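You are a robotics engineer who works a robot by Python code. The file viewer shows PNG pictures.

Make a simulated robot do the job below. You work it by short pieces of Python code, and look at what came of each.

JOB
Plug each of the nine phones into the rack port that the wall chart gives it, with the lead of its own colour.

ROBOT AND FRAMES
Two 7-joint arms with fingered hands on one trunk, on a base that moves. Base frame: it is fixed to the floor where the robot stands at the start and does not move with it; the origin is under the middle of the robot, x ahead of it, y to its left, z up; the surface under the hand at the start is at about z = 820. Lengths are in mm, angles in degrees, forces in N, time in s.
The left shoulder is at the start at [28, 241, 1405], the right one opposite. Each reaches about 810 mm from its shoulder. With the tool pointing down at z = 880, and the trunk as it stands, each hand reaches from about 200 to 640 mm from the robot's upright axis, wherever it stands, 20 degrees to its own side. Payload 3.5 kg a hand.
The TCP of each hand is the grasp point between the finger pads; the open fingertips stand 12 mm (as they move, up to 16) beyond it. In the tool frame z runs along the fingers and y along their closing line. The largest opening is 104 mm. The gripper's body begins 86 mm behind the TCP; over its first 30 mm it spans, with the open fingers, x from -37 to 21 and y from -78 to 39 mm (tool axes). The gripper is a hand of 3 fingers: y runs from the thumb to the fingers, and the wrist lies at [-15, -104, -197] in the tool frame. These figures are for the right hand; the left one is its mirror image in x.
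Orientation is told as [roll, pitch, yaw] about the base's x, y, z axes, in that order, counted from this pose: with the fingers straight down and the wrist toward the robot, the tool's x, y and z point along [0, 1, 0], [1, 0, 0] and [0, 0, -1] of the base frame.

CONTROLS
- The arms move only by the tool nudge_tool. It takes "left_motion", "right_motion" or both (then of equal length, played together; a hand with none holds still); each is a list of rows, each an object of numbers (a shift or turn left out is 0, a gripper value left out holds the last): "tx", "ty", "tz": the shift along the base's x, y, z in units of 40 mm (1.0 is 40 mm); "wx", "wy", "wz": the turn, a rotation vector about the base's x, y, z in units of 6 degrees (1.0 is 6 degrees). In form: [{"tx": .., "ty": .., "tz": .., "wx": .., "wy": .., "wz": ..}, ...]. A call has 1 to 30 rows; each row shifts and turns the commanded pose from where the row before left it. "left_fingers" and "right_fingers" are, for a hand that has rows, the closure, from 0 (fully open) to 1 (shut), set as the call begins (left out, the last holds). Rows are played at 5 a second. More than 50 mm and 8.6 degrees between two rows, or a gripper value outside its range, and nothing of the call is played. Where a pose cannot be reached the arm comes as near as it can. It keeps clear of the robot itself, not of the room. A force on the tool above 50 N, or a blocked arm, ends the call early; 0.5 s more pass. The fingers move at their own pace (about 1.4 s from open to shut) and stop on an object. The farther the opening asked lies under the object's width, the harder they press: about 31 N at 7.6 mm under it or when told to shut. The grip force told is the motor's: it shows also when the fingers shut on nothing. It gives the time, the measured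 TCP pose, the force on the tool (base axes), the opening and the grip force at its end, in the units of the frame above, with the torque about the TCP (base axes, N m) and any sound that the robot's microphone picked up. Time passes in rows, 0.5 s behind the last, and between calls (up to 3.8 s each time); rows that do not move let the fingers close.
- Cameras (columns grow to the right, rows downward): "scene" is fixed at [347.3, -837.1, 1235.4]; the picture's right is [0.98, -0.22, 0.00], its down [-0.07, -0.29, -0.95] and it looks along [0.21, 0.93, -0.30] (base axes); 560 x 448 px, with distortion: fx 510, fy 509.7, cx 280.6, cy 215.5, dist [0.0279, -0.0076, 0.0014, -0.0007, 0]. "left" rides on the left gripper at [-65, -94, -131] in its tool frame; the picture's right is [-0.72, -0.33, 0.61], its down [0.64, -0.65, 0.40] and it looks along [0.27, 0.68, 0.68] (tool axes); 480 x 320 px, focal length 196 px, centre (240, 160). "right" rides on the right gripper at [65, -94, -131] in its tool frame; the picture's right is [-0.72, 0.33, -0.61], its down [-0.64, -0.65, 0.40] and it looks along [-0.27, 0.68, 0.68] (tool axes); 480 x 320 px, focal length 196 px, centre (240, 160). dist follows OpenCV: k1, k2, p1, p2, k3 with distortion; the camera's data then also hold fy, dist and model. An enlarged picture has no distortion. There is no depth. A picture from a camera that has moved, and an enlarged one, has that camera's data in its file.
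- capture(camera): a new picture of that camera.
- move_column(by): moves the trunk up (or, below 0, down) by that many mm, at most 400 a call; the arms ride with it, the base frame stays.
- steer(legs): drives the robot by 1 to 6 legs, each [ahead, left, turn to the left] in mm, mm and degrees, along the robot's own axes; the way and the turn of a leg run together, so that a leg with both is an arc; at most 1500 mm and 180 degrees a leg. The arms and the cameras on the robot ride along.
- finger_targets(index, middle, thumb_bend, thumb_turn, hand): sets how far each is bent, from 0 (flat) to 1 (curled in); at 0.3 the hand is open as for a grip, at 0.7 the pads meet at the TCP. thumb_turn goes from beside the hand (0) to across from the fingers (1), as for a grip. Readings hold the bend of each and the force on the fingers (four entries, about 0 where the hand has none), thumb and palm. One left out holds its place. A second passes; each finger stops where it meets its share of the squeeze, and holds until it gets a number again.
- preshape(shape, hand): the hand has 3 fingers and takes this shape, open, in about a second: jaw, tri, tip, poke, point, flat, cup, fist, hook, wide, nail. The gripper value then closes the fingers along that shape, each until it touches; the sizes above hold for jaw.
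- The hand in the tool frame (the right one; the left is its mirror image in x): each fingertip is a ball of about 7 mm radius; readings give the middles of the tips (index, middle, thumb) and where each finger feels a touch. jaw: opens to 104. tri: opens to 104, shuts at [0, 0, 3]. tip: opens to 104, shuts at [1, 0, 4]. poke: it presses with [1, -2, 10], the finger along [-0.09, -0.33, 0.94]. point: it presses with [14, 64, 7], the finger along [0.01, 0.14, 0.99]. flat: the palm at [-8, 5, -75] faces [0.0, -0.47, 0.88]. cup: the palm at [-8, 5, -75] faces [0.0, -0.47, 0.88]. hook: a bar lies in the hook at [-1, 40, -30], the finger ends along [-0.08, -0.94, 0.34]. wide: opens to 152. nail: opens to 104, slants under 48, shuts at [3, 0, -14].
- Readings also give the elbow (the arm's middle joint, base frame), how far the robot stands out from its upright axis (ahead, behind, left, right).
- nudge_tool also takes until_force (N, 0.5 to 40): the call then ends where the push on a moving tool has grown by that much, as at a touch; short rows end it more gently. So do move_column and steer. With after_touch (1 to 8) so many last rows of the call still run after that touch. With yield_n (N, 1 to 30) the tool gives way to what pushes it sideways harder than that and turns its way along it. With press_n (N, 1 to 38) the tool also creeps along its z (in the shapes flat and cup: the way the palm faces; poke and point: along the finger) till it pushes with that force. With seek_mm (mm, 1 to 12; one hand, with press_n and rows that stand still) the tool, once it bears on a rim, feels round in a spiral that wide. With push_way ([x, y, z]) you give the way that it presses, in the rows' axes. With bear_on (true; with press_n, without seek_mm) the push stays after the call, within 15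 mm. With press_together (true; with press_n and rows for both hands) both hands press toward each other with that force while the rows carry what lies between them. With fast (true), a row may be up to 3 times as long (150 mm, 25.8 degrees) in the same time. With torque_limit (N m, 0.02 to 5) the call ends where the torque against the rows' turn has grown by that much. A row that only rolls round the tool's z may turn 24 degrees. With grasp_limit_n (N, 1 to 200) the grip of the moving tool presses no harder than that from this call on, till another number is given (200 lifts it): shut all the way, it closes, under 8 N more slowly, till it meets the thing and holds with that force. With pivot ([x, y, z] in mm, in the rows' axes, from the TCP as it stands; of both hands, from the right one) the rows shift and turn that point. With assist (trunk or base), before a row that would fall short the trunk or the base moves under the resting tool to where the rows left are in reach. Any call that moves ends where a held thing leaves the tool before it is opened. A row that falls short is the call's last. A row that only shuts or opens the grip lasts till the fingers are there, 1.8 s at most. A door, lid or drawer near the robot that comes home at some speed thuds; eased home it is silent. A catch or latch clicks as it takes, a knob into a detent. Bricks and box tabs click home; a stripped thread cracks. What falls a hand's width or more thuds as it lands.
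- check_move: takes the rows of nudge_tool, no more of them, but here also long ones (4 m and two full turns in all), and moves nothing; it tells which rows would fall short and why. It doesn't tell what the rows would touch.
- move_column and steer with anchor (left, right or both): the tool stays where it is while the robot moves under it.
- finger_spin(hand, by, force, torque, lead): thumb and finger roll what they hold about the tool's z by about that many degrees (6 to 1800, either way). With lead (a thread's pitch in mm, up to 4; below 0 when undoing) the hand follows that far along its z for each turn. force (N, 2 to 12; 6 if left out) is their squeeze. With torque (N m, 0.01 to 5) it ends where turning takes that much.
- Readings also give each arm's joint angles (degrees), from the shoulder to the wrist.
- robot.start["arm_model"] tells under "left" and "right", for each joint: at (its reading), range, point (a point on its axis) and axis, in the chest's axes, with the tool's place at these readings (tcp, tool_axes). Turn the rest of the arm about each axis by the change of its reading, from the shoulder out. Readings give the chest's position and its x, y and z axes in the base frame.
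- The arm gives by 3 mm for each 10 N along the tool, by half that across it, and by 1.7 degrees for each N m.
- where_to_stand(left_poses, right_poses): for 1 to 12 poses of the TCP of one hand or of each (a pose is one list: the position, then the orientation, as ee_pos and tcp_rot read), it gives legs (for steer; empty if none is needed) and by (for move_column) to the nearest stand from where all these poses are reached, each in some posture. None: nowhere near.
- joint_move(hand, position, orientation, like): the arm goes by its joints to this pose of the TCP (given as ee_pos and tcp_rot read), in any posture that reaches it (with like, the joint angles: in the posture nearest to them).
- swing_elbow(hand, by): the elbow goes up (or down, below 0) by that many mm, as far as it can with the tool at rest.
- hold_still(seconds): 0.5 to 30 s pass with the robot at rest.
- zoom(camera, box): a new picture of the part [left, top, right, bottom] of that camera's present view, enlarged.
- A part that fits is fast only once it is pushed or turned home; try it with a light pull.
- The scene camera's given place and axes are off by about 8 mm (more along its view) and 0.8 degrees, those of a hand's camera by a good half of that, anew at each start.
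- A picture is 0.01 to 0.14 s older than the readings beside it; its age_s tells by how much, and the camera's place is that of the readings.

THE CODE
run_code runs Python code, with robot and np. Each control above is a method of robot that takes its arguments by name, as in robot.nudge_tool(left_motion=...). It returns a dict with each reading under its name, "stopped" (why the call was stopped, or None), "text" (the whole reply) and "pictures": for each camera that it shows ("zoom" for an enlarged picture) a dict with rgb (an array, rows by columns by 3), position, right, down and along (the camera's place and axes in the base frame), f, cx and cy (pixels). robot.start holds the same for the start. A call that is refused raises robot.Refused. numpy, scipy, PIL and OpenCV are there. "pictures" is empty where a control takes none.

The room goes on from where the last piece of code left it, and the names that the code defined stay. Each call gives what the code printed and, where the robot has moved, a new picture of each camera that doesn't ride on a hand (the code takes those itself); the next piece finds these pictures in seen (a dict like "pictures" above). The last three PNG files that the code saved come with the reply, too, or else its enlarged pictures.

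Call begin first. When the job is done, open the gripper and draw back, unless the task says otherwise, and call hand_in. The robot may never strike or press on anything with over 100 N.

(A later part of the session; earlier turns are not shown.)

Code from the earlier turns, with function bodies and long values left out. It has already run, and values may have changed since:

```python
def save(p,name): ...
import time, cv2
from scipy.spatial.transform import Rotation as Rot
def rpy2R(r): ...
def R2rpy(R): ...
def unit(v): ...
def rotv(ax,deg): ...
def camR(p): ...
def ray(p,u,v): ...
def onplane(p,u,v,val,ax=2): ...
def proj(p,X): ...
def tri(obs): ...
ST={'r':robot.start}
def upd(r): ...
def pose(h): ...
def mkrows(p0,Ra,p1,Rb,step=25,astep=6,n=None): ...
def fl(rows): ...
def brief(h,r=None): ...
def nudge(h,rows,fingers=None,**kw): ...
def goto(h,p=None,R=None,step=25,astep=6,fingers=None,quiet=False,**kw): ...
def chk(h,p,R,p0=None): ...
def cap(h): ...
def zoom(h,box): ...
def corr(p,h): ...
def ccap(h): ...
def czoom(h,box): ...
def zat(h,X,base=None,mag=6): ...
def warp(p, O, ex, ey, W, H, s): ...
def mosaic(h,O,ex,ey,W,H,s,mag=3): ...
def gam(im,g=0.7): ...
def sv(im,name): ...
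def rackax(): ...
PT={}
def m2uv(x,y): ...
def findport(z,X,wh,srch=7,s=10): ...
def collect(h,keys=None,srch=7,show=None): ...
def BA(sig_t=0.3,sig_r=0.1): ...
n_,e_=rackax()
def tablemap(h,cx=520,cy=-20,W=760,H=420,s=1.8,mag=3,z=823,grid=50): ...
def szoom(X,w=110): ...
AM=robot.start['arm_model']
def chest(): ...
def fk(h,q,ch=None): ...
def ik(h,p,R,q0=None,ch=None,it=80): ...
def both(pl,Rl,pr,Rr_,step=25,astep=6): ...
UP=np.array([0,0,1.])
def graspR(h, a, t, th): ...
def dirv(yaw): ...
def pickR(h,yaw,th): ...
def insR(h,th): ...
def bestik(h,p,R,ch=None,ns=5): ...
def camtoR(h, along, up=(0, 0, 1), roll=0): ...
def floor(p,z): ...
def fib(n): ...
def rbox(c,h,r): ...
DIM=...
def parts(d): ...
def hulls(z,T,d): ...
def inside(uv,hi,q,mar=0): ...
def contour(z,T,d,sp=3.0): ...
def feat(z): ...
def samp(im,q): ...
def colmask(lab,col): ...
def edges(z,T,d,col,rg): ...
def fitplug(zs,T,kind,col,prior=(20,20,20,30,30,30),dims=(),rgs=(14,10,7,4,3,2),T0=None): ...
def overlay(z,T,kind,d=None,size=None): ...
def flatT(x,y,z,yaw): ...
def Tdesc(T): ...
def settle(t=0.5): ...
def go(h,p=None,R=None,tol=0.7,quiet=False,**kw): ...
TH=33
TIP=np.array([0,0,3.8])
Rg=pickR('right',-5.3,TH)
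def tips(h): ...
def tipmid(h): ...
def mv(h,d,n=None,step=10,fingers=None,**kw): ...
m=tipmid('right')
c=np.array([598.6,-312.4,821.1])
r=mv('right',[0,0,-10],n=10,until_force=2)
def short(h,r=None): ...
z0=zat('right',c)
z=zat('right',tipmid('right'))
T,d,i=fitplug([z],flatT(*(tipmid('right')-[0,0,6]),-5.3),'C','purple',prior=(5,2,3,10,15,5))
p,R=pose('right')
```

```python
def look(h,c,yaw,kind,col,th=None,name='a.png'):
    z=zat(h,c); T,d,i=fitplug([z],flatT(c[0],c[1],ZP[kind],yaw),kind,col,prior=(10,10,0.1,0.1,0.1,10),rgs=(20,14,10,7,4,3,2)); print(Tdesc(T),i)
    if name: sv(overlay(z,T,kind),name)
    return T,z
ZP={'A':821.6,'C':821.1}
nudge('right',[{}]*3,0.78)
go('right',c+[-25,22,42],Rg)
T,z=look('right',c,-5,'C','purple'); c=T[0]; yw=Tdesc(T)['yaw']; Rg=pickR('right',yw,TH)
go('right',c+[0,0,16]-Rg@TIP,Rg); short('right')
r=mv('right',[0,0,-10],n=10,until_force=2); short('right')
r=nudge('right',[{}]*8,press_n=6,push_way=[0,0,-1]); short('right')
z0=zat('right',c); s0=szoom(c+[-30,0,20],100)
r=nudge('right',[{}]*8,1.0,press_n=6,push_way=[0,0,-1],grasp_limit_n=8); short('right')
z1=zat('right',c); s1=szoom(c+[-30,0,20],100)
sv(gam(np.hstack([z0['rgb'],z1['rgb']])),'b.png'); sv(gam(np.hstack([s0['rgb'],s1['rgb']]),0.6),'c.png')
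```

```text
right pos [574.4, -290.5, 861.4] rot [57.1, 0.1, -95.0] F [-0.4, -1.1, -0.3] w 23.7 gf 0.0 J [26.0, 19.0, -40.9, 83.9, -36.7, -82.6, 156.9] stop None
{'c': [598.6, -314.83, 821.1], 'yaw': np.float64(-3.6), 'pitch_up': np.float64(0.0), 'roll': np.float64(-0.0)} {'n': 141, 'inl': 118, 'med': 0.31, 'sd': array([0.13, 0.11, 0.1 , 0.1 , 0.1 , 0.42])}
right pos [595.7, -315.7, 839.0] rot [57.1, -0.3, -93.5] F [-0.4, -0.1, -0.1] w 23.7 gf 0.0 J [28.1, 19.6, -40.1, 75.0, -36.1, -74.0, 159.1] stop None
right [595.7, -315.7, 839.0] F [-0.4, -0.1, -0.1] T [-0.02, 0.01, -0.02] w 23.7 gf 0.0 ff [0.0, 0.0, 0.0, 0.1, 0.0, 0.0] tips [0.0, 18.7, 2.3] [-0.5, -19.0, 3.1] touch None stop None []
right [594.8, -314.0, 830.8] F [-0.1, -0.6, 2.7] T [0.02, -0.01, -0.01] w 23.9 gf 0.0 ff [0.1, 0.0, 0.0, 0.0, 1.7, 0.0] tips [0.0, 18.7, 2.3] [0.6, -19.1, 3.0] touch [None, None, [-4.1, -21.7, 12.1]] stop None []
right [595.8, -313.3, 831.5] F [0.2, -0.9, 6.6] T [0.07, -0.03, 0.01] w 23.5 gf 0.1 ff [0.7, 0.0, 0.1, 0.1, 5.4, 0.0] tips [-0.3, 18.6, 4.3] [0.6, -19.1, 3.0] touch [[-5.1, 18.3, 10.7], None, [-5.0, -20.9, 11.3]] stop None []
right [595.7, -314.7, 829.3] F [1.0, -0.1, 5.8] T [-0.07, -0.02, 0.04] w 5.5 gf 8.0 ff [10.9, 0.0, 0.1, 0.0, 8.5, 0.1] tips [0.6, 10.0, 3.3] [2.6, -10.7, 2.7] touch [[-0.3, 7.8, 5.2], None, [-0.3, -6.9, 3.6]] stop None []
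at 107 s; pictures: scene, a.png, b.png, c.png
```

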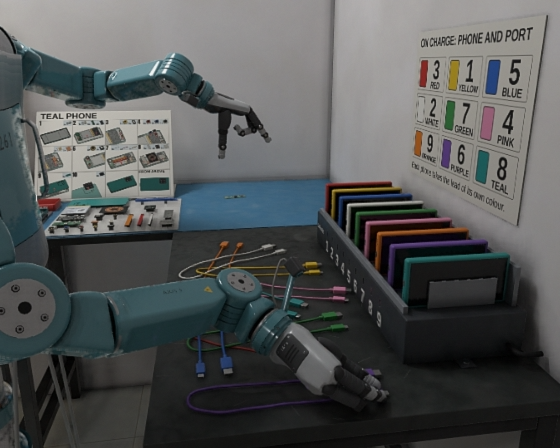

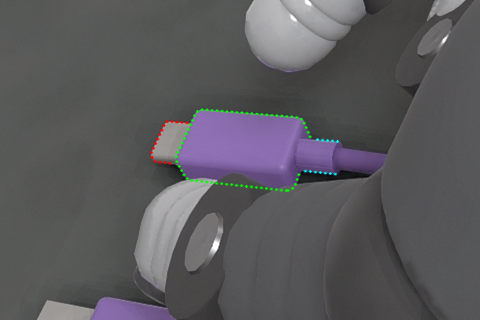

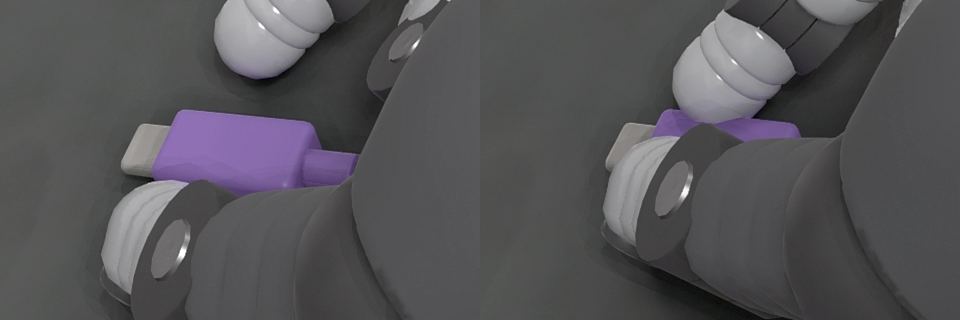

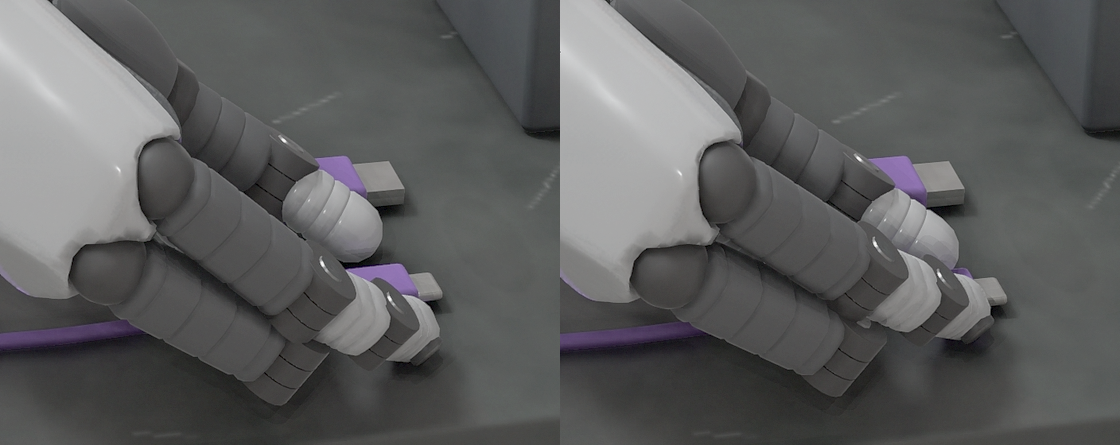

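```python
mv('right',[0,0,8],n=6); short('right')
z0=zat('right',c); s0=szoom(c+[-10,0,10],94)
if not ST['r']['stopped']: mv('right',[0,0,15],n=5); short('right')
z1=zat('right',tipmid('right')); s1=szoom(c+[-10,0,10],94)
sv(gam(np.hstack([z0['rgb'],z1['rgb']])),'b.png'); sv(gam(np.hstack([s0['rgb'],s1['rgb']]),0.6),'c.png')
```

```text
right [595.5, -314.9, 834.8] F [0.4, 0.5, 0.9] T [0.0, 0.0, 0.03] w 1.4 gf 3.3 ff [2.3, 0.0, 0.0, 0.0, 2.0, 0.0] tips [0.6, 5.8, 4.0] [1.3, -8.0, 2.7] touch [[-1.5, 0.4, 5.1], None, [-3.3, -4.9, 5.8]] stop None []
right [593.5, -314.3, 839.4] F [0.1, 0.5, 0.0] T [-0.01, 0.01, -0.01] w 2.2 gf 4.8 ff [0.1, 0.0, 0.0, 0.0, 0.0, 0.0] tips [1.4, 4.2, 3.0] [0.4, -5.5, 2.2] touch None stop stopped in row 4 (right hand): the held thing left the tool; the commanded pose is now the measured one []
at 109 s; pictures: scene, b.png, c.png
```

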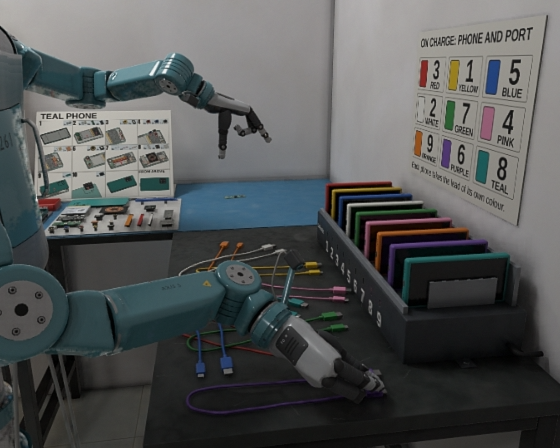

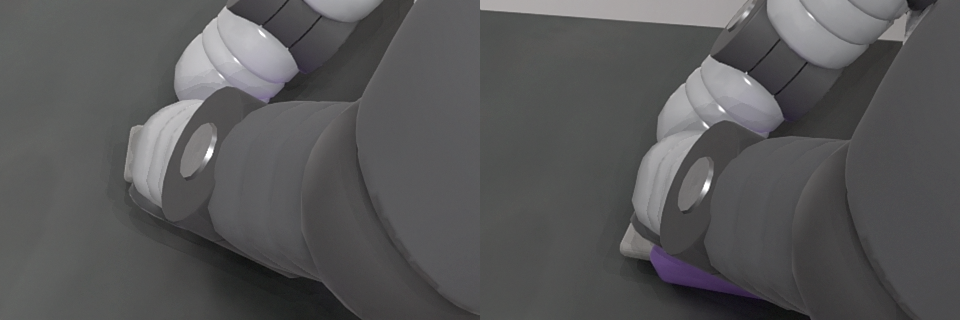

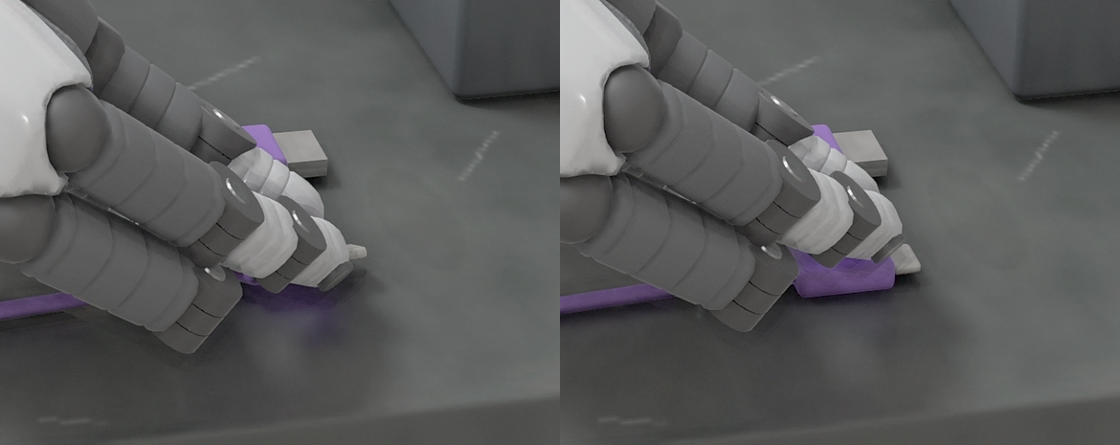

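```python
mv('right',[0,0,10],n=2,fingers=0.78)
go('right',c+[-25,22,42],Rg)
z=zat('right',c); T,d,i=fitplug([z],flatT(*c,yw),'C','purple',prior=(10,10,1.5,40,5,10),rgs=(20,14,10,7,4,3,2)); print(Tdesc(T),i); sv(overlay(z,T,'C'),'a.png')
goto('right',[560,-330,950],Rg)
print(chk('right',[520,-420,1060],rpy2R([0,-15,-10])))
goto('right',[520,-420,1060],rpy2R([0,-15,-10]))
upd(robot.preshape(shape='nail',hand='right'))
ims=[]
for cl in (0.7,0.8,0.88,1.0):
    r=nudge('right',[{}]*5,cl); print(cl,r['right_grip_width'],r['right_fingertips'])
    z=szoom(pose('right')[0]+[0,0,20],130); ims.append(gam(z['rgb'],0.6))
sv(np.vstack([np.hstack(ims[:2]),np.hstack(ims[2:])]),'b.png')
```

```text
right pos [573.2, -293.3, 863.4] rot [56.9, 0.0, -93.8] F [0.1, 0.2, 1.0] w 22.5 gf 0.1 J [24.6, 19.4, -39.0, 85.4, -37.1, -80.9, 154.8] stop None
{'c': [597.38, -315.25, 821.01], 'yaw': np.float64(-3.8), 'pitch_up': np.float64(0.2), 'roll': np.float64(52.7)} {'n': 102, 'inl': 67, 'med': 0.53, 'sd': array([0.98, 1.67, 0.15, 1.26, 0.53, 4.42])}
right pos [561.4, -328.6, 949.8] rot [56.8, -0.1, -93.8] F [-1.2, -0.2, 0.0] w 22.5 gf 0.1 J [24.6, 28.2, -33.9, 104.4, -28.6, -89.9, 143.6] stop None
every row is in reach
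right fingertips at the last pose, as now bent (base frame): [[537.0, -424.0, 1061.0], [503.0, -427.0, 1104.0], [502.0, -418.0, 1052.0]]
right pos [518.3, -420.8, 1060.8] rot [0.0, -14.9, -9.8] F [0.5, 0.4, 0.1] w 22.5 gf 0.1 J [39.6, 78.7, -34.0, 116.1, 43.5, -57.8, 51.7] stop None
0.7 31.6 [[1.8, 22.8, -13.3], [-8.6, -3.9, -47.3], [1.3, -24.4, -15.2]]
0.8 21.5 [[2.8, 18.4, -13.8], [-8.6, -3.9, -47.3], [1.7, -17.6, -15.3]]
0.88 11.9 [[3.0, 14.2, -12.7], [-8.6, -3.9, -47.3], [3.3, -14.2, -14.7]]
1.0 0.0 [[4.2, 2.4, -13.9], [-8.9, -3.1, -53.9], [3.0, -7.3, -15.4]]
at 127 s; pictures: scene, a.png, b.png
```

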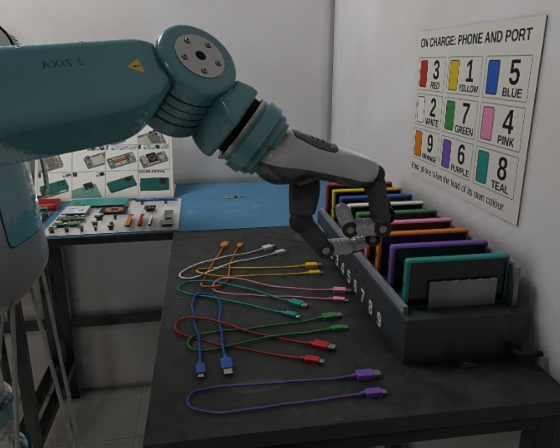

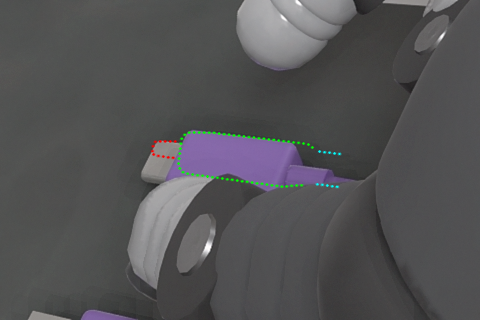

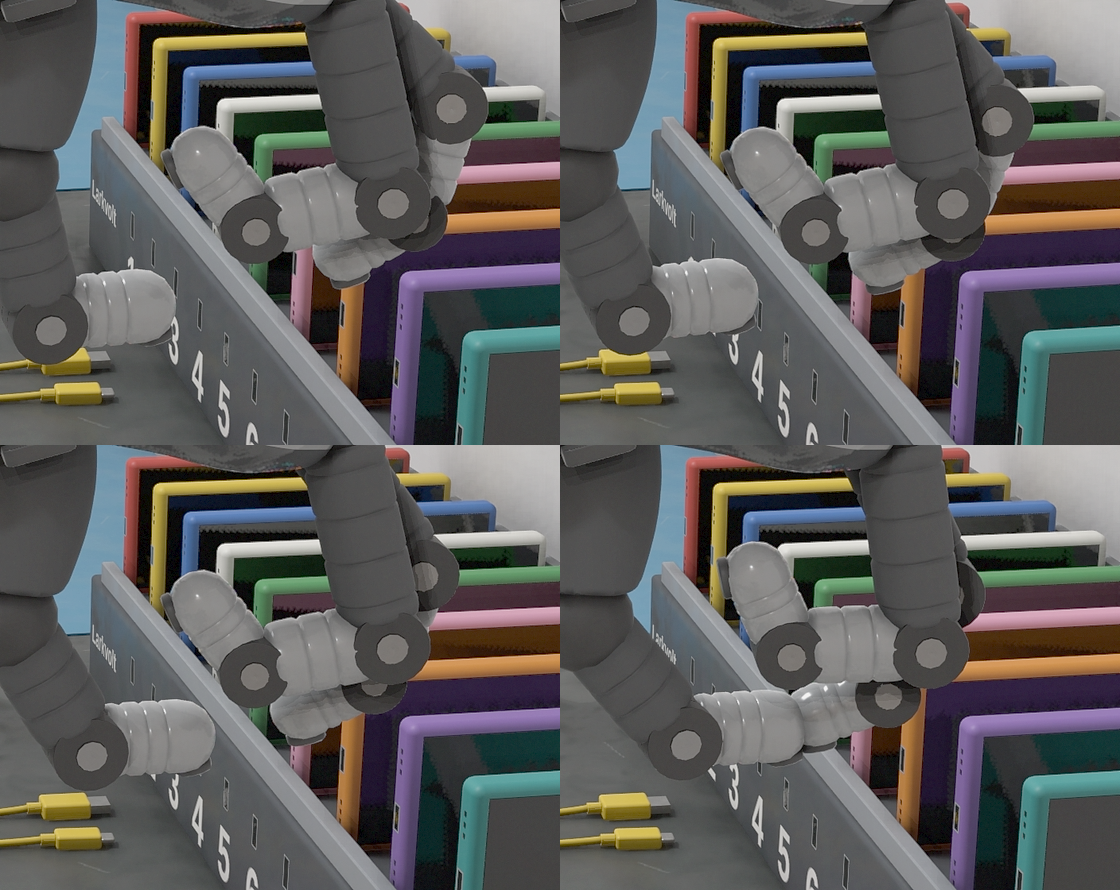

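```python
def _rot(a,ang):  # vectorised rotation matrices, ang in rad
    ang=np.asarray(ang,float); return Rot.from_rotvec(ang[...,None]*unit(a)).as_matrix()
class Arm:
    def __init__(s,h):
        m=AM[h]; s.h=h; s.rg=np.array(m['range'])
        p,R,pts,axs=fk(h,np.zeros(7),(np.zeros(3),np.eye(3)))
        s.ax=np.round(axs,2); s.ax/=np.linalg.norm(s.ax,axis=1)[:,None]; s.S=pts[1]; s.E=pts[3]; s.W=pts[5]; s.R0=R; s.wt=R.T@(s.W-p)
        s.q4=np.linspace(0,150,301); s.wv=(s.E-s.S)+_rot(s.ax[3],np.radians(s.q4))@(s.W-s.E); s.d=np.linalg.norm(s.wv,axis=1); s.k=s.d.argmax()
    def dec(s,R,a,b,c):
        # R=rot(a,x)rot(b,y)rot(c,z); two branches
        v=R@c; A=a@c; B=a@np.cross(b,c); val=np.clip(v@a/np.hypot(A,B),-1,1); ph=np.arctan2(B,A); out=[]
        for sg in(1,-1):
            y=ph+sg*np.arccos(val); u=_rot(b,y)@c
            x=np.arctan2(np.cross(u,v)@a,(u*v).sum(1)-(u@a)*(v@a))
            Rz=np.swapaxes(_rot(a,x)@_rot(b,y),1,2)@R; w=Rz@b; z=np.arctan2(np.cross(b,w)@c,w@b)
            out.append((np.degrees(np.stack([x,y,z],1))+180)%360-180)
        return out
    def solve(s,p,R,ch,ns=36):
        cp,cR=ch; R=cR.T@R; w=cR.T@(np.array(p,float)-cp)+R@s.wt-s.S; d=np.linalg.norm(w)
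        if d>s.d[s.k] or d<s.d[-1]: return None
        q4=np.interp(-d,-s.d[s.k:],s.q4[s.k:]); R4=_rot(s.ax[3],np.radians([q4]))[0]; w0=(s.E-s.S)+R4@(s.W-s.E)
        u=w/d; u0=unit(w0); e0=unit((s.E-s.S)-u0*((s.E-s.S)@u0)); dn=unit(np.array([0,0,-1.])+u*u[2])
        psi=np.linspace(-40,140,ns)*(1 if s.h=='left' else -1)
        Rs=_rot(u,np.radians(psi))@(np.array([u,dn,np.cross(u,dn)]).T@np.array([u0,e0,np.cross(u0,e0)]))
        sh=s.dec(Rs,*s.ax[:3]); mar=lambda q,rg:np.minimum(q-rg[:,0],rg[:,1]-q).min(1)
        qs=np.where((mar(sh[0],s.rg[:3])>mar(sh[1],s.rg[:3]))[:,None],sh[0],sh[1])
        wr=s.dec(np.swapaxes(Rs@R4,1,2)@R@s.R0.T,*s.ax[4:])
        Q=np.stack([np.hstack([qs,np.full((ns,1),q4),x]) for x in wr]); M=np.stack([mar(q,s.rg) for q in Q])
        return Q,M,cp+(s.S+Rs@(s.E-s.S))@cR.T,s.d[s.k]-d
ARM={h:Arm(h) for h in('left','right')}
for h in ARM:
    a=ARM[h]; print(a.ax.tolist(),a.wt,a.d[a.k],a.q4[a.k],a.d[288])
    Q,M,E,sl=a.solve(*pose(h),chest()); j=np.linalg.norm(E-ST['r'][h+'_elbow'],axis=1).argmin(); print(Q[:,j],ST['r'][h+'_joint angles'],j)
go('right',[560,-380,1100],rpy2R([0,-15,-10]),tol=None); go('left',[560,330,1100],rpy2R([0,-15,10]),tol=None)
r=upd(robot.move_column(by=-50)); print(r['chest position'],r['chest axes'],r['stopped'])
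r=upd(robot.steer(legs=[[40,0,0]])); print(r['text'])
```

```text
[[0.0, -1.0, 0.0], [1.0, 0.0, 0.0], [0.0, -0.0, 1.0], [0.0, -1.0, -0.0], [0.0, -0.0, 1.0], [0.0, -1.0, -0.0], [0.0, -0.0, 1.0]] [  15.114 -104.415 -197.229] 582.7638277153981 11.5 234.95410358916513
[[  54.595   63.861  -49.151  119.286 -147.539   73.02  -119.348]
 [  54.595   63.861  -49.151  119.286   32.461  -73.02    60.652]] [58.3, 65.1, -53.6, 118.9, 33.2, -71.6, 62.2] 22
[[0.0, -1.0, 0.0], [-1.0, 0.0, -0.0], [0.0, 0.0, -1.0], [0.0, -1.0, -0.0], [0.0, 0.0, -1.0], [-0.0, -1.0, -0.0], [0.0, 0.0, -1.0]] [ -15.107 -104.426 -197.223] 582.8572765910621 11.5 234.91596622651804
[[  36.505   77.914  -30.491  115.945 -136.665   58.14  -128.922]
 [  36.505   77.914  -30.491  115.945   43.335  -58.14    51.078]] [39.5, 78.7, -34.0, 116.1, 43.4, -57.8, 52.0] 23
right pos [558.4, -381.4, 1100.4] rot [0.1, -14.5, -9.9] F [-0.3, 0.7, -0.3] w 0.0 gf 8.0 J [53.5, 63.5, -35.1, 110.6, 42.4, -73.5, 44.9] stop None
left pos [561.4, 330.9, 1100.2] rot [0.1, -15.0, 10.1] F [-0.1, 0.3, 0.3] w 103.9 gf 0.0 J [65.4, 61.3, -50.9, 114.1, 39.3, -76.5, 55.5] stop None
[45.6, -0.2, 1204.4] [[0.9917, 0.0, -0.1282], [0.0, 1.0, 0.0], [0.1282, 0.0, 0.9917]] None
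clock: 132.8
left_ee_pos: [600.6, 331.2, 1050.1]
left_tcp_rot: [0.0, -14.7, 10.1]
left_wrist_force: [0.2, 0.1, 0.5]
left_torque: [-0.02, -0.02, 0.01]
left_grip_width: 103.9
left_gripper_force: 0.0
left_shape: tip
left_bend: [0.3, 0.93, 0.3, 0.97]
left_finger forces: [0.0, 0.0, 0.0, 0.0, 0.1, 0.0]
left_fingertips: [[0.3, 57.4, 1.6], [8.8, -3.5, -47.6], [-0.3, -59.6, 1.7]]
left_joint angles: [51.3, 53.4, -28.3, 117.1, 34.3, -85.3, 45.8]
left_elbow: [258.1, 474.2, 1079.0]
right_ee_pos: [601.7, -378.4, 1050.0]
right_tcp_rot: [0.1, -14.5, -9.8]
right_wrist_force: [0.9, -1.2, 0.6]
right_torque: [0.04, -0.01, 0.01]
right_grip_width: 0.0
right_gripper_force: 7.9
right_shape: nail
right_bend: [0.77, 1.0, 0.5, 1.0]
right_finger forces: [0.0, 0.0, 0.1, 0.0, 0.0, 0.0]
right_fingertips: [[4.2, 2.4, -13.9], [-7.9, -2.6, -58.9], [3.0, -7.3, -15.4]]
right_joint angles: [45.5, 57.6, -20.1, 113.4, 39.1, -79.8, 39.1]
right_elbow: [233.3, -489.1, 1084.6]
trunk travel left (down, up): [-299.0, 455.0]
robot x, y, heading: [34.5, -2.5, 0.2]
stands out: [628.0, 240.0, 552.0, 567.0]
chest position: [85.4, 0.8, 1202.8]
chest axes: [[0.9917, 0.0017, -0.1287], [-0.0017, 1.0, 0.0], [0.1287, 0.0002, 0.9917]]
at 133 s; pictures: scene
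```

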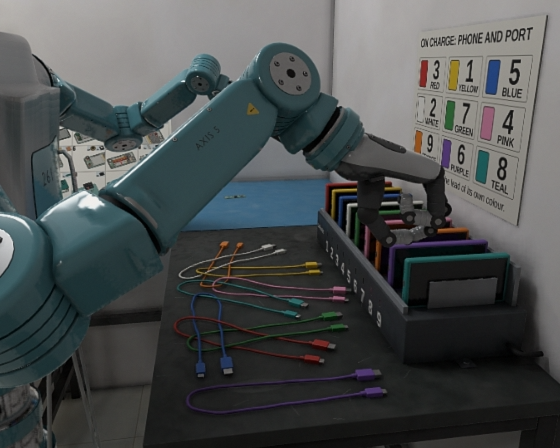

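```python
def stance(x,y,hd,col=None):
    cp,cR=CH0; Rz=rotv(UP,hd); return np.array([x,y,0])+Rz@cp,Rz@cR
CH0=(np.array([42.5,0,1203.5]),rotv([0,1,0],7.38))
def base_now():
    cp,cR=chest(); hd=np.degrees(np.arctan2(-cR[0,1],cR[1,1])); b=cp-rotv(UP,hd)@CH0[0]; return np.array([b[0],b[1],hd])
print(base_now())
def score(h,p,R,ch,br=None):
    s=ARM[h].solve(p,R,ch,ns=19)
    if s is None: return -99
    Q,M,E,sl=s; M=M.copy(); M[:,E[:,2]<940]=-99
    M=np.minimum(M,sl*1.5); return M.max() if br is None else M[br].max()
FLIP=np.diag([-1.,-1,1])
def giveR(h,yaw,lean=0): return graspR(h,-dirv(yaw),UP,90+lean)
ch=stance(0,0,0)
def mp(name,h,R,z,xs,ys):
    print(name); print('      '+' '.join('%4d'%y for y in ys))
    for x in xs: print('%5d '%x+' '.join('%4d'%score(h,[x,y,z],R,ch) for y in ys))
ys=range(450,-501,-75)
mp('right pick yaw0','right',giveR('right',0),812,range(600,299,-75),ys)
mp('right hold yaw0','right',giveR('right',0),900,range(600,299,-75),ys)
mp('left recv','left',graspR('left',dirv(0),dirv(90),35),910,range(600,299,-75),ys)
mp('left ins A','left',pickR('left',-4.7,35),867,range(700,549,-50),ys)
mp('left ins C','left',pickR('left',-4.7,35),929,range(700,549,-50),ys)
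mp('left ins A flipped','left',pickR('left',-4.7,50)@FLIP,867,range(700,549,-50),ys)
mp('left ins C flipped','left',pickR('left',-4.7,50)@FLIP,929,range(700,549,-50),ys)
```

```text
[42.9    0.728  0.098]
right pick yaw0
       450  375  300  225  150   75    0  -75 -150 -225 -300 -375 -450
  600  -99  -99  -99  -99  -99  -99  -99  -99  -99  -99  -99  -99  -99
  525  -99  -99  -99  -99  -99   22   36   47   56   54   49   22  -99
  450  -99  -99  -99    0   19   33   46   53   52   55   54   51   41
  375  -99  -99  -13    9   25   39   40   35   33   36   42   53   46
  300  -99  -99   -4   12   27   34   25   19   18   21   28   38   52
right hold yaw0
       450  375  300  225  150   75    0  -75 -150 -225 -300 -375 -450
  600  -99  -99  -99  -99  -99  -99    6   25   30   20  -99  -99  -99
  525  -99  -99  -99  -99   11   28   41   52   54   50   44   38    2
  450  -99  -99  -99    5   22   36   49   44   43   46   49   41   36
  375  -99  -99   -6   11   26   40   31   26   24   27   34   44   38
  300  -99  -27   -2   12   26   25   15    9    8   11   18   29   43
left recv
       450  375  300  225  150   75    0  -75 -150 -225 -300 -375 -450
  600   64   61   51   41   42   43   49   36   22    5  -99  -99  -99
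  525   58   44   34   28   25   27   32   39   25   10   -7  -99  -99
  450   45   31   21   14   11   13   18   28   26   12   -3  -99  -99
  375   36   22   10    3    0    1    8   18   24   11   -3  -23  -99
  300   30   16    4   -4  -99   -5    1   12   21    9   -4  -22  -99
left ins A
       450  375  300  225  150   75    0  -75 -150 -225 -300 -375 -450
  700   45   39   34   28   19    9  -99  -99  -99  -99  -99  -99  -99
  650   48   42   36   31   24   16    1  -99  -99  -99  -99  -99  -99
  600   49   36   31   26   25   19    9  -99  -99  -99  -99  -99  -99
  550   40   36   23   18   15   14   10   -3  -99  -99  -99  -99  -99
left ins C
       450  375  300  225  150   75    0  -75 -150 -225 -300 -375 -450
  700   49   43   37   31   25   16  -99  -99  -99  -99  -99  -99  -99
  650   51   43   36   29   25   20    8  -99  -99  -99  -99  -99  -99
  600   43   39   31   24   18   17   11   -4  -99  -99  -99  -99  -99
  550   32   27   23   15   13   15   10    0  -99  -99  -99  -99  -99
left ins A flipped
       450  375  300  225  150   75    0  -75 -150 -225 -300 -375 -450
  700  -99  -99  -99   23   35   32   14  -99  -99  -99  -99  -99  -99
  650  -99   21   53   62   57   49   38   25    1  -99  -99  -99  -99
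  600   25   59   69   61   58   56   45   33   18  -99  -99  -99  -99
  550   59   65   54   47   44   45   49   38   24    7  -99  -99  -99
left ins C flipped
       450  375  300  225  150   75    0  -75 -150 -225 -300 -375 -450
  700  -99  -99   19   46   51   42   31    5  -99  -99  -99  -99  -99
  650  -99   44   61   67   60   52   41   28   12  -99  -99  -99  -99
  600   47   63   62   55   52   53   48   35   21    2  -99  -99  -99
  550   58   59   48   41   38   39   43   39   25   10  -99  -99  -99
at 133 s; pictures: none, as the robot has not moved
```

```python
def drive(x,y,hd=0,**kw):
    for it in range(2):
        b=base_now(); d=rotv(UP,-b[2])@np.array([x-b[0],y-b[1],0]); t=hd-b[2]
        if np.linalg.norm(d)<8 and abs(t)<1.5: break
        legs=[[float(d[0]),float(d[1]),0.]] if np.linalg.norm(d)>=8 else []
        if abs(t)>=1.5: legs.append([0.,0.,float(t)])
        r=upd(robot.steer(legs=legs,**kw))
        if r['stopped']: print(r['stopped']); break
    print('base',base_now(),ST['r']['robot x, y, heading'],ST['r']['stands out'])
nudge('right',[{}]*3,0.75)
both([560,260,1060],rpy2R([0,-15,0]),[560,-260,1060],rpy2R([0,-15,0]))
drive(40,-250); drive(70,-250)
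def portcheck(h,keys):
    base=ccap(h); out={}
    for k in keys:
        u,v=proj(base,PT[k])
        if not(8<u<472 and 8<v<312): continue
        z=zat(h,PT[k],base); wh=(5.5,13) if k[0]=='A' else (3.7,9.6)
        Y,sc,im,d=findport(z,PT[k],wh,6)
        if Y is not None and sc>0.12: out[k]=np.round([(Y-PT[k])@e_,(Y-PT[k])[2]],1).tolist()
    print(h,out)
portcheck('left',['A6','A8','A9','Corange','Cteal']); portcheck('right',['A6','A8','A9','Corange','Cteal'])
Rg=giveR('right',-4,10); print(chk('right',c+[0,0,70],Rg))
```

```text
left pos [561.5, 261.3, 1058.6] rot [-0.3, -15.0, 0.1] F [0.5, 0.1, -0.5] w 103.9 gf 0.0 J [51.7, 50.9, -29.5, 128.0, 37.3, -89.6, 46.4] stop None
right pos [558.7, -261.9, 1060.9] rot [-0.2, -15.1, 0.1] F [0.0, 0.0, 1.0] w 26.0 gf 0.1 J [50.2, 49.3, -26.8, 128.9, 36.5, -91.8, 44.7] stop None
base [  40.4   -249.829    0.174] [36.0, -252.0, 0.3] [590.0, 240.0, 541.0, 538.0]
base [  70.1   -248.632    0.178] [68.5, -248.1, 0.1] [589.0, 240.0, 542.0, 537.0]
left {'A6': [1.2, 0.5], 'A8': [1.1, 0.6], 'A9': [1.1, 0.6], 'Corange': [1.0, 0.5], 'Cteal': [1.0, 0.7]}
right {}
every row is in reach
right fingertips at the last pose, as now bent (base frame): [[596.0, -295.0, 905.0], [598.0, -319.0, 939.0], [593.0, -336.0, 906.0]]
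at 139 s; pictures: scene, 528_zoom.png, 529_zoom.png, 530_zoom.png
```

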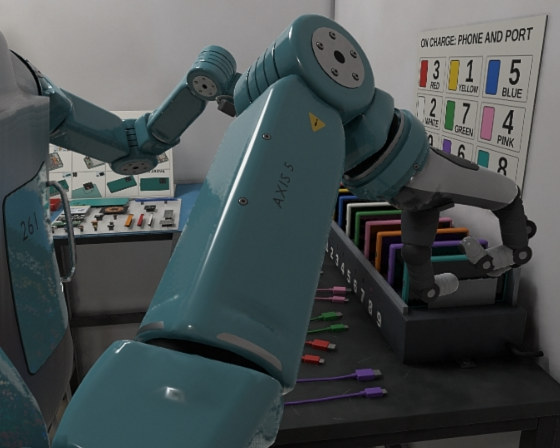

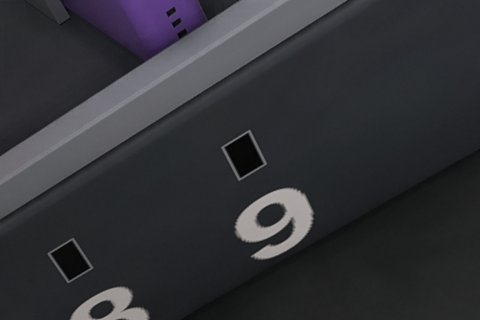

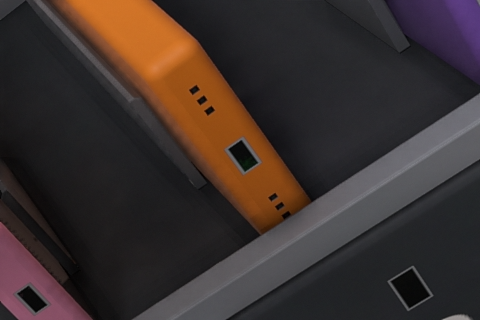

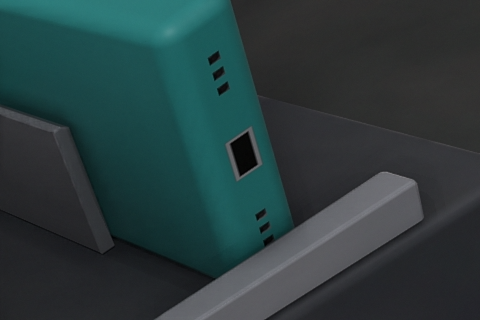

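```python
upd(robot.preshape(shape='tip',hand='right'))
go('right',c+[0,0,120],Rg,fingers=0.78,tol=None)
def viewpose(h,c,R): return np.array(c)-R@np.array([28 if h=='right' else -28,8,42])
go('right',viewpose('right',c,Rg),Rg,tol=None)
T,z=look('right',c,-4,'C','purple',name='a.png'); TA,z=look('right',[601,-272,821.6],-5,'A','purple',name='b.png'); save(cap('right'),'c.png')
```

```text
right pos [597.0, -314.3, 939.8] rot [-10.1, 0.1, 85.9] F [0.1, -0.5, 0.6] w 21.3 gf 0.1 J [62.8, 26.0, -50.6, 91.0, 72.8, -74.8, -40.2] stop None
right pos [621.3, -325.8, 869.0] rot [-10.1, 0.1, 85.9] F [-0.1, -0.3, 0.0] w 21.3 gf 0.0 J [58.5, 23.6, -51.7, 78.9, 72.3, -67.9, -51.8] stop None
  OFF by [ 3.028 -1.57   1.673] clock: 145.4
left_ee_pos: [588.9, 14.7, 1059.0]
left_tcp_rot: [0.0, -15.2, 0.2]
left_wrist_force: [0.8, -1.3, -0.5]
left_torque: [-0.03, -0.02, -0.01]
left_grip_width: 103.9
left_gripper_force: 0.1
left_shape: tip
left_bend: [0.3, 0.93, 0.3, 0.97]
left_finger forces: [0.0, 0.0, 0.1, 0.0, 0.0, 0.0]
l
{'c': [594.46, -311.88, 821.1], 'yaw': np.float64(-20.9), 'pitch_up': np.float64(-0.0), 'roll': np.float64(-0.0)} {'n': 46, 'inl': 20, 'med': 1.16, 'sd': array([0.23, 0.19, 0.1 , 0.1 , 0.1 , 0.66])}
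{'c': [599.62, -268.33, 821.6], 'yaw': np.float64(-5.2), 'pitch_up': np.float64(-0.0), 'roll': np.float64(0.0)} {'n': 203, 'inl': 200, 'med': 0.24, 'sd': array([0.09, 0.11, 0.1 , 0.1 , 0.1 , 0.33])}
at 146 s; pictures: scene, a.png, b.png, c.png
```

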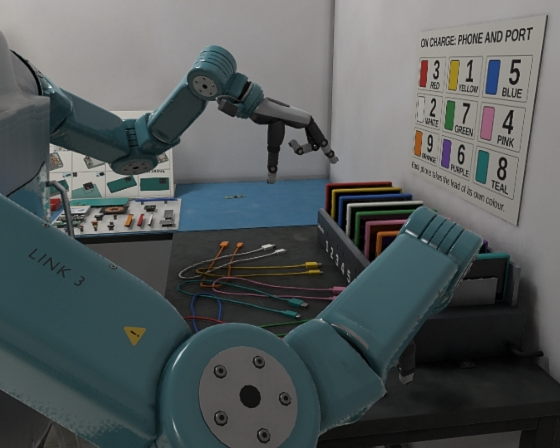

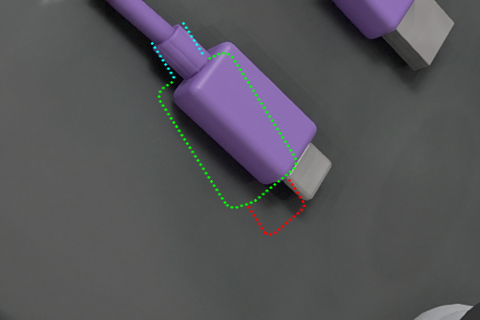

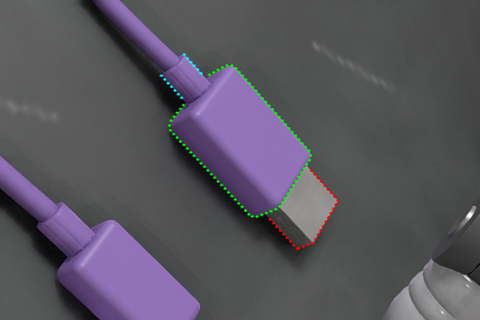

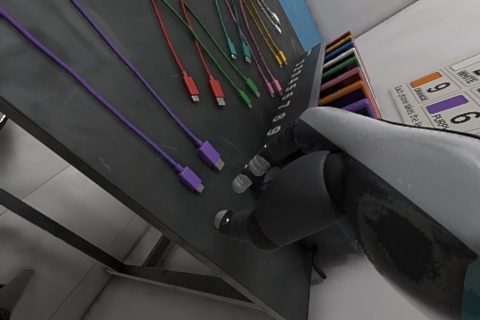

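```python
def initflat(z,c,yaw,kind,col,rad=14,yr=25,zc=None):
    zc=ZP[kind] if zc is None else zc; s=2.0; W=2*rad+70
    im,m=warp(z,[c[0],c[1],zc],[1,0,0],[0,1,0],W,W,s)
    lab=cv2.cvtColor(gam(im,0.8).astype(np.float32)/255,cv2.COLOR_RGB2Lab); M=(colmask(lab,col)*m).astype(np.float32)-0.45*m
    best=(-1e9,)
    for yw in np.arange(yaw-yr,yaw+yr+0.1,4):
        T=flatT(c[0],c[1],zc,yw); K=np.zeros((int(70*s),int(70*s)),np.float32); P=parts(DIM[kind]); cab=np.array([[x,y,zz] for x in(-32,-12) for y in(-1.8,1.8) for zz in(-2,0)])
        for pp,val in((P[1],-0.5),(cab,1),(P[2],1),(P[0],1)):
            X=pp@T[1].T+T[0]; o=z['position']; Y=o+(X-o)*((zc-o[2])/(X[:,2]-o[2]))[:,None]
            q=(Y[:,:2]-T[0][:2])*s+35*s-0.5; cv2.fillConvexPoly(K,np.round(cv2.convexHull(q.astype(np.float32))*8).astype(np.int32),float(val),shift=3)
        ring=(cv2.dilate((K>0).astype(np.uint8),np.ones((7,7)))>0)&(K==0); K[ring]=-0.5
        sc=cv2.matchTemplate(M.astype(np.float32),K,cv2.TM_CCORR); j,i=np.unravel_index(sc.argmax(),sc.shape)
        if sc[j,i]>best[0]: best=(sc[j,i],c[0]+i/s-rad,c[1]+j/s-rad,yw)
    return flatT(best[1],best[2],zc,best[3])
def look(h,c,yaw,kind,col,name='a.png',rad=14,yr=25,mag=6,tight=0.1):
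    c=np.array([c[0],c[1],ZP[kind]]); z=zat(h,c,mag=mag); T=initflat(z,c,yaw,kind,col,rad,yr)
    T,d,i=fitplug([z],T,kind,col,prior=(10,10,0.1,tight,tight,10),rgs=(8,6,4,3,2)); 
    if name: print(Tdesc(T),i); sv(overlay(z,T,kind),name)
    z['info']=i
    return T,z
def Tdesc(T):
    a=T[1][:,0]; return dict(c=np.round(T[0],1).tolist(),yaw=round(float(np.degrees(np.arctan2(a[1],a[0]))),1),pitch_up=round(float(np.degrees(np.arcsin(a[2]))),1),roll=round(float(np.degrees(np.arctan2(T[1][2,1],T[1][2,2]))),1))
ZP={'A':824,'C':823.5}; ims=[]
for col,kind,cc,yw in [('purple','A',(601,-270),-5),('red','A',(563,-184),-33),('green','A',(605,-98),2),('green','C',(603,-138),2)]:
    T1,z1=look('right',cc,yw,kind,col,name=None); T2,z2=look('left',cc,yw,kind,col,name=None)
    T,d,i=fitplug([z1,z2],T1,kind,col,prior=(10,10,10,1,1,10)); print(col,kind,Tdesc(T1)['c'],Tdesc(T2)['c'],Tdesc(T),i); ims.append(np.vstack([overlay(z1,T,kind),overlay(z2,T,kind)]))
sv(np.hstack(ims),'b.png')
T,z=look('right',c,-4,'C','purple',name='a.png')
```

```text
numpy/_core/fromnumeric.py:3860: RuntimeWarning: Mean of empty slice.
  return _methods._mean(a, axis=axis, dtype=dtype,
numpy/_core/_methods.py:144: RuntimeWarning: invalid value encountered in scalar divide
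  ret = ret.dtype.type(ret / rcount)
purple A [598.3, -270.3, 824.0] [590.5, -281.0, 824.0] {'c': [599.7, -268.1, 821.4], 'yaw': -5.2, 'pitch_up': -0.0, 'roll': 0.2} {'n': 203, 'inl': 203, 'med': 0.23, 'sd': array([0.33, 0.71, 0.8 , 0.85, 0.72, 0.68])}
red A [562.8, -183.3, 824.0] [577.0, -170.0, 824.0] {'c': [563.7, -179.5, 821.1], 'yaw': -33.6, 'pitch_up': 0.0, 'roll': 0.0} {'n': 147, 'inl': 145, 'med': 0.12, 'sd': array([0.66, 1.43, 1.12, 0.83, 0.76, 1.06])}
green A [605.3, -99.9, 824.0] [603.6, -97.2, 824.0] {'c': [604.3, -97.4, 822.7], 'yaw': 3.2, 'pitch_up': -0.1, 'roll': -0.4} {'n': 291, 'inl': 243, 'med': 0.29, 'sd': array([0.11, 0.06, 0.11, 0.75, 0.48, 0.31])}
green C [606.0, -139.3, 823.5] [604.3, -136.6, 823.5] {'c': [605.0, -137.0, 822.1], 'yaw': -0.4, 'pitch_up': -0.1, 'roll': -0.3} {'n': 256, 'inl': 229, 'med': 0.38, 'sd': array([0.12, 0.06, 0.1 , 0.87, 0.53, 0.34])}
{'c': [594.4, -309.0, 823.5], 'yaw': -4.5, 'pitch_up': -0.0, 'roll': -0.0} {'n': 187, 'inl': 162, 'med': 0.5, 'sd': array([0.11, 0.09, 0.1 , 0.1 , 0.1 , 0.34])}
at 146 s; pictures: b.png, a.png
```

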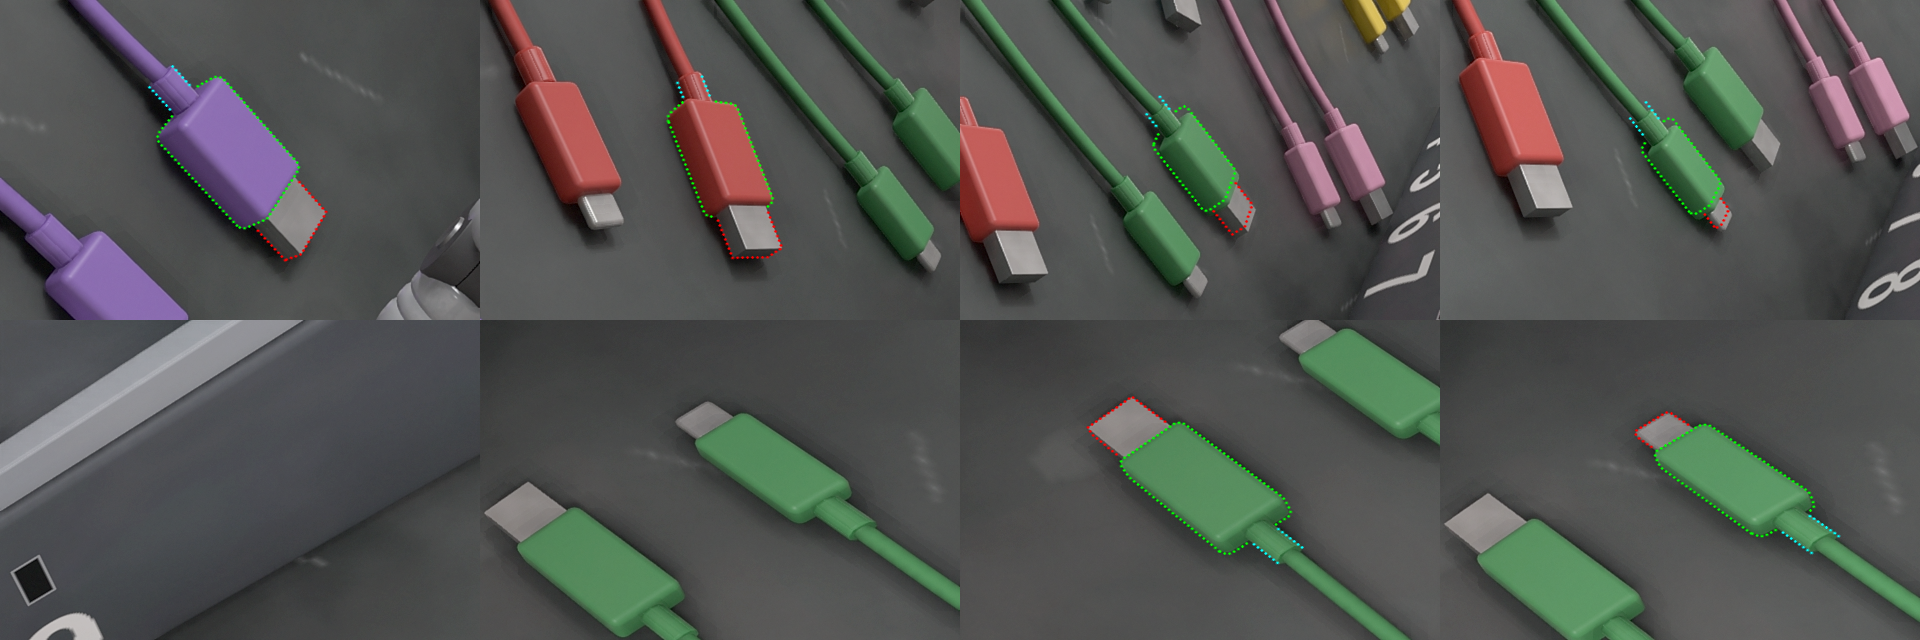

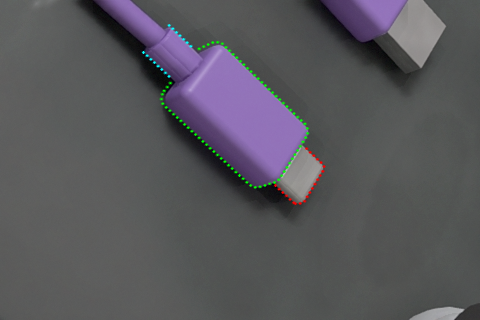

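```python
ZP={'A':823,'C':822.5}; ZT=819
def cl(w): return float(np.clip(1-(w-0.5)/104,0,1))
def NAIL(h): return np.array([2.7 if h=='right' else -2.7,0,-14.5])
def go(h,p=None,R=None,tol=1.2,quiet=True,**kw):
    p0,Ra=pose(h); p=p0 if p is None else np.array(p,float); R=Ra if R is None else R
    r=goto(h,p,R,quiet=True,**kw)
    if r['stopped']: return r
    for i in range(2):
        p0,Ra=pose(h); e=np.linalg.norm(p0-p); ea=np.degrees(np.linalg.norm(Rot.from_matrix(R@Ra.T).as_rotvec()))
        if tol is None or (e<tol and ea<0.8) or e>12: break
        r=goto(h,p,R,quiet=True)
    if not quiet: brief(h)
    p0,Ra=pose(h); ea=np.degrees(np.linalg.norm(Rot.from_matrix(R@Ra.T).as_rotvec()))
    if np.linalg.norm(p0-p)>6 or ea>2: print('  OFF by',p0-p,ea,tail(r)); raise RuntimeError('off')
    return r
def tail(r): return r['text'].split('chest axes')[-1].split('\n',1)[-1]
T,z=look('right',c,-4,'C','purple',name=None); print(Tdesc(T)); c=T[0]; yw=Tdesc(T)['yaw']; Rg=giveR('right',yw,10); a=dirv(yw)
g=c+a*3
go('right',g+[0,0,22]-Rg@TIP,Rg)
mv('right',[0,0,-10],n=2); r=mv('right',[0,0,-8],n=6,until_force=2); short('right')
mv('right',[0,0,1],n=1)
nudge('right',[{}]*3,cl(40)); nudge('right',[{}]*3,cl(58)); short('right'); z1=zat('right',c,mag=3)
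mv('right',[0,0,25],fingers=cl(50))
upd(robot.preshape(shape='nail',hand='right')); nudge('right',[{}]*5,cl(23)); short('right')
go('right',viewpose('right',c,Rg),Rg,tol=None)
T,z=look('right',c,-4,'C','purple',name='a.png'); TA,z=look('right',[601,-255],-5,'A','purple',name='b.png'); sv(gam(z1['rgb']),'c.png')
```

```text
{'c': [594.8, -308.4, 822.5], 'yaw': -4.5, 'pitch_up': -0.0, 'roll': -0.0}
right [595.5, -306.2, 833.8] F [-0.8, 0.0, -0.4] T [-0.01, 0.0, 0.03] w 21.4 gf 0.0 ff [0.1, 0.0, 0.0, 0.0, 0.3, 0.0] tips [0.1, 18.5, 3.5] [0.8, -19.2, 3.2] touch None stop stopped in row 6 (right hand): the force on the tool changed by as much as was asked; the commanded pose now lies on the row's line, as far along as the tool got []
right [595.0, -306.1, 834.3] F [-0.7, -0.3, 0.5] T [0.03, 0.02, -0.02] w 55.8 gf 0.0 ff [0.1, 0.0, 0.0, 0.0, 0.0, 0.0] tips [-0.3, 35.3, 4.0] [0.0, -37.0, 2.9] touch None stop None []
right [596.2, -308.2, 859.2] F [0.3, -0.2, 0.7] T [0.05, 0.01, 0.0] w 23.2 gf 0.1 ff [0.1, 0.0, 0.0, 0.0, 0.0, 0.0] tips [2.5, 18.0, -13.5] [2.4, -20.2, -14.7] touch None stop None []
{'c': [594.3, -309.8, 822.5], 'yaw': -4.3, 'pitch_up': -0.0, 'roll': -0.0} {'n': 187, 'inl': 169, 'med': 0.17, 'sd': array([0.1 , 0.08, 0.1 , 0.1 , 0.1 , 0.29])}
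{'c': [599.3, -255.6, 823.0], 'yaw': 0.7, 'pitch_up': -0.0, 'roll': -0.0} {'n': 189, 'inl': 176, 'med': 0.16, 'sd': array([0.12, 0.12, 0.1 , 0.1 , 0.1 , 0.37])}
at 158 s; pictures: scene, a.png, b.png, c.png
```

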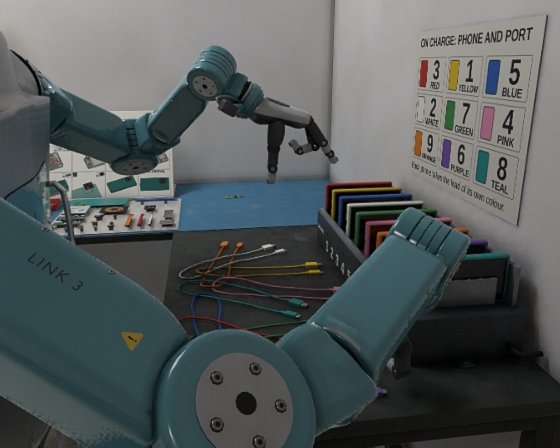

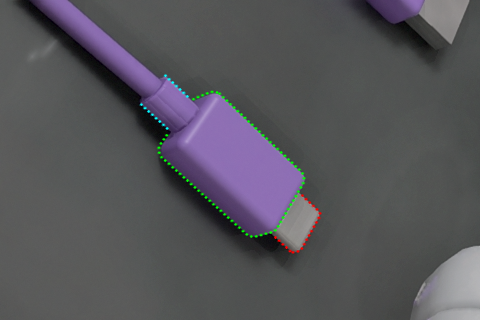

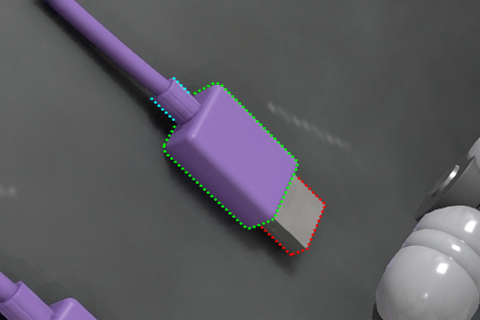

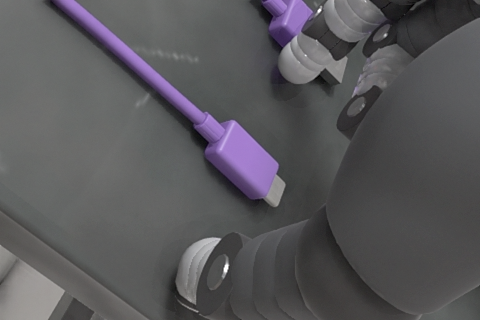

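```python
c=T[0]; yw=Tdesc(T)['yaw']; Rg=giveR('right',yw,10); a=dirv(yw); g=c+a*5; g[2]=ZT+8.5
go('right',g+[0,0,10]-Rg@NAIL('right'),Rg); mv('right',[0,0,-6],n=2); short('right'); z0=zat('right',c)
r=nudge('right',[{}]*6,press_n=3,push_way=[0,0,-1]); short('right'); print(tipmid('right')); z1=zat('right',c)
r=nudge('right',[{}]*6,1.0,press_n=3,push_way=[0,0,-1],grasp_limit_n=5); short('right'); z2=zat('right',c)
mv('right',[0,0,24],n=3); short('right'); z3=zat('right',tipmid('right'))
sv(gam(np.vstack([np.hstack([z0['rgb'],z1['rgb']]),np.hstack([z2['rgb'],z3['rgb']])])),'a.png')
```

```text
right [605.9, -311.2, 818.9] F [-0.6, 0.0, 0.1] T [-0.04, 0.01, 0.03] w 23.2 gf 0.1 ff [0.0, 0.0, 0.1, 0.0, 0.0, 0.0] tips [2.5, 18.0, -13.5] [2.4, -20.2, -14.7] touch None stop None []
right [606.2, -308.7, 813.6] F [1.0, -0.7, 3.7] T [0.02, -0.02, 0.0] w 23.6 gf 0.2 ff [3.0, 0.0, 0.0, 0.1, 0.0, 0.0] tips [3.6, 17.8, -15.2] [2.4, -20.2, -14.7] touch [[6.2, 14.1, -7.8], None, None] stop None []
[ 600.48  -309.458  827.765]
right [606.4, -311.1, 814.3] F [-0.3, 1.3, 2.7] T [0.0, 0.03, -0.03] w 8.4 gf 5.1 ff [6.3, 0.1, 0.0, 0.0, 3.3, 0.0] tips [2.9, 9.3, -13.6] [2.9, -13.3, -14.6] touch [[4.3, 7.4, -9.7], None, [3.4, -7.4, -13.8]] stop None []
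right [605.0, -311.4, 837.9] F [-0.3, 0.0, 0.7] T [-0.03, 0.01, 0.0] w 8.4 gf 3.3 ff [2.6, 0.0, 0.0, 0.0, 2.7, 0.0] tips [2.9, 9.3, -13.6] [2.9, -13.3, -14.6] touch [[2.8, 5.7, -13.4], None, [2.5, -6.3, -12.7]] stop None []
at 166 s; pictures: scene, a.png
```

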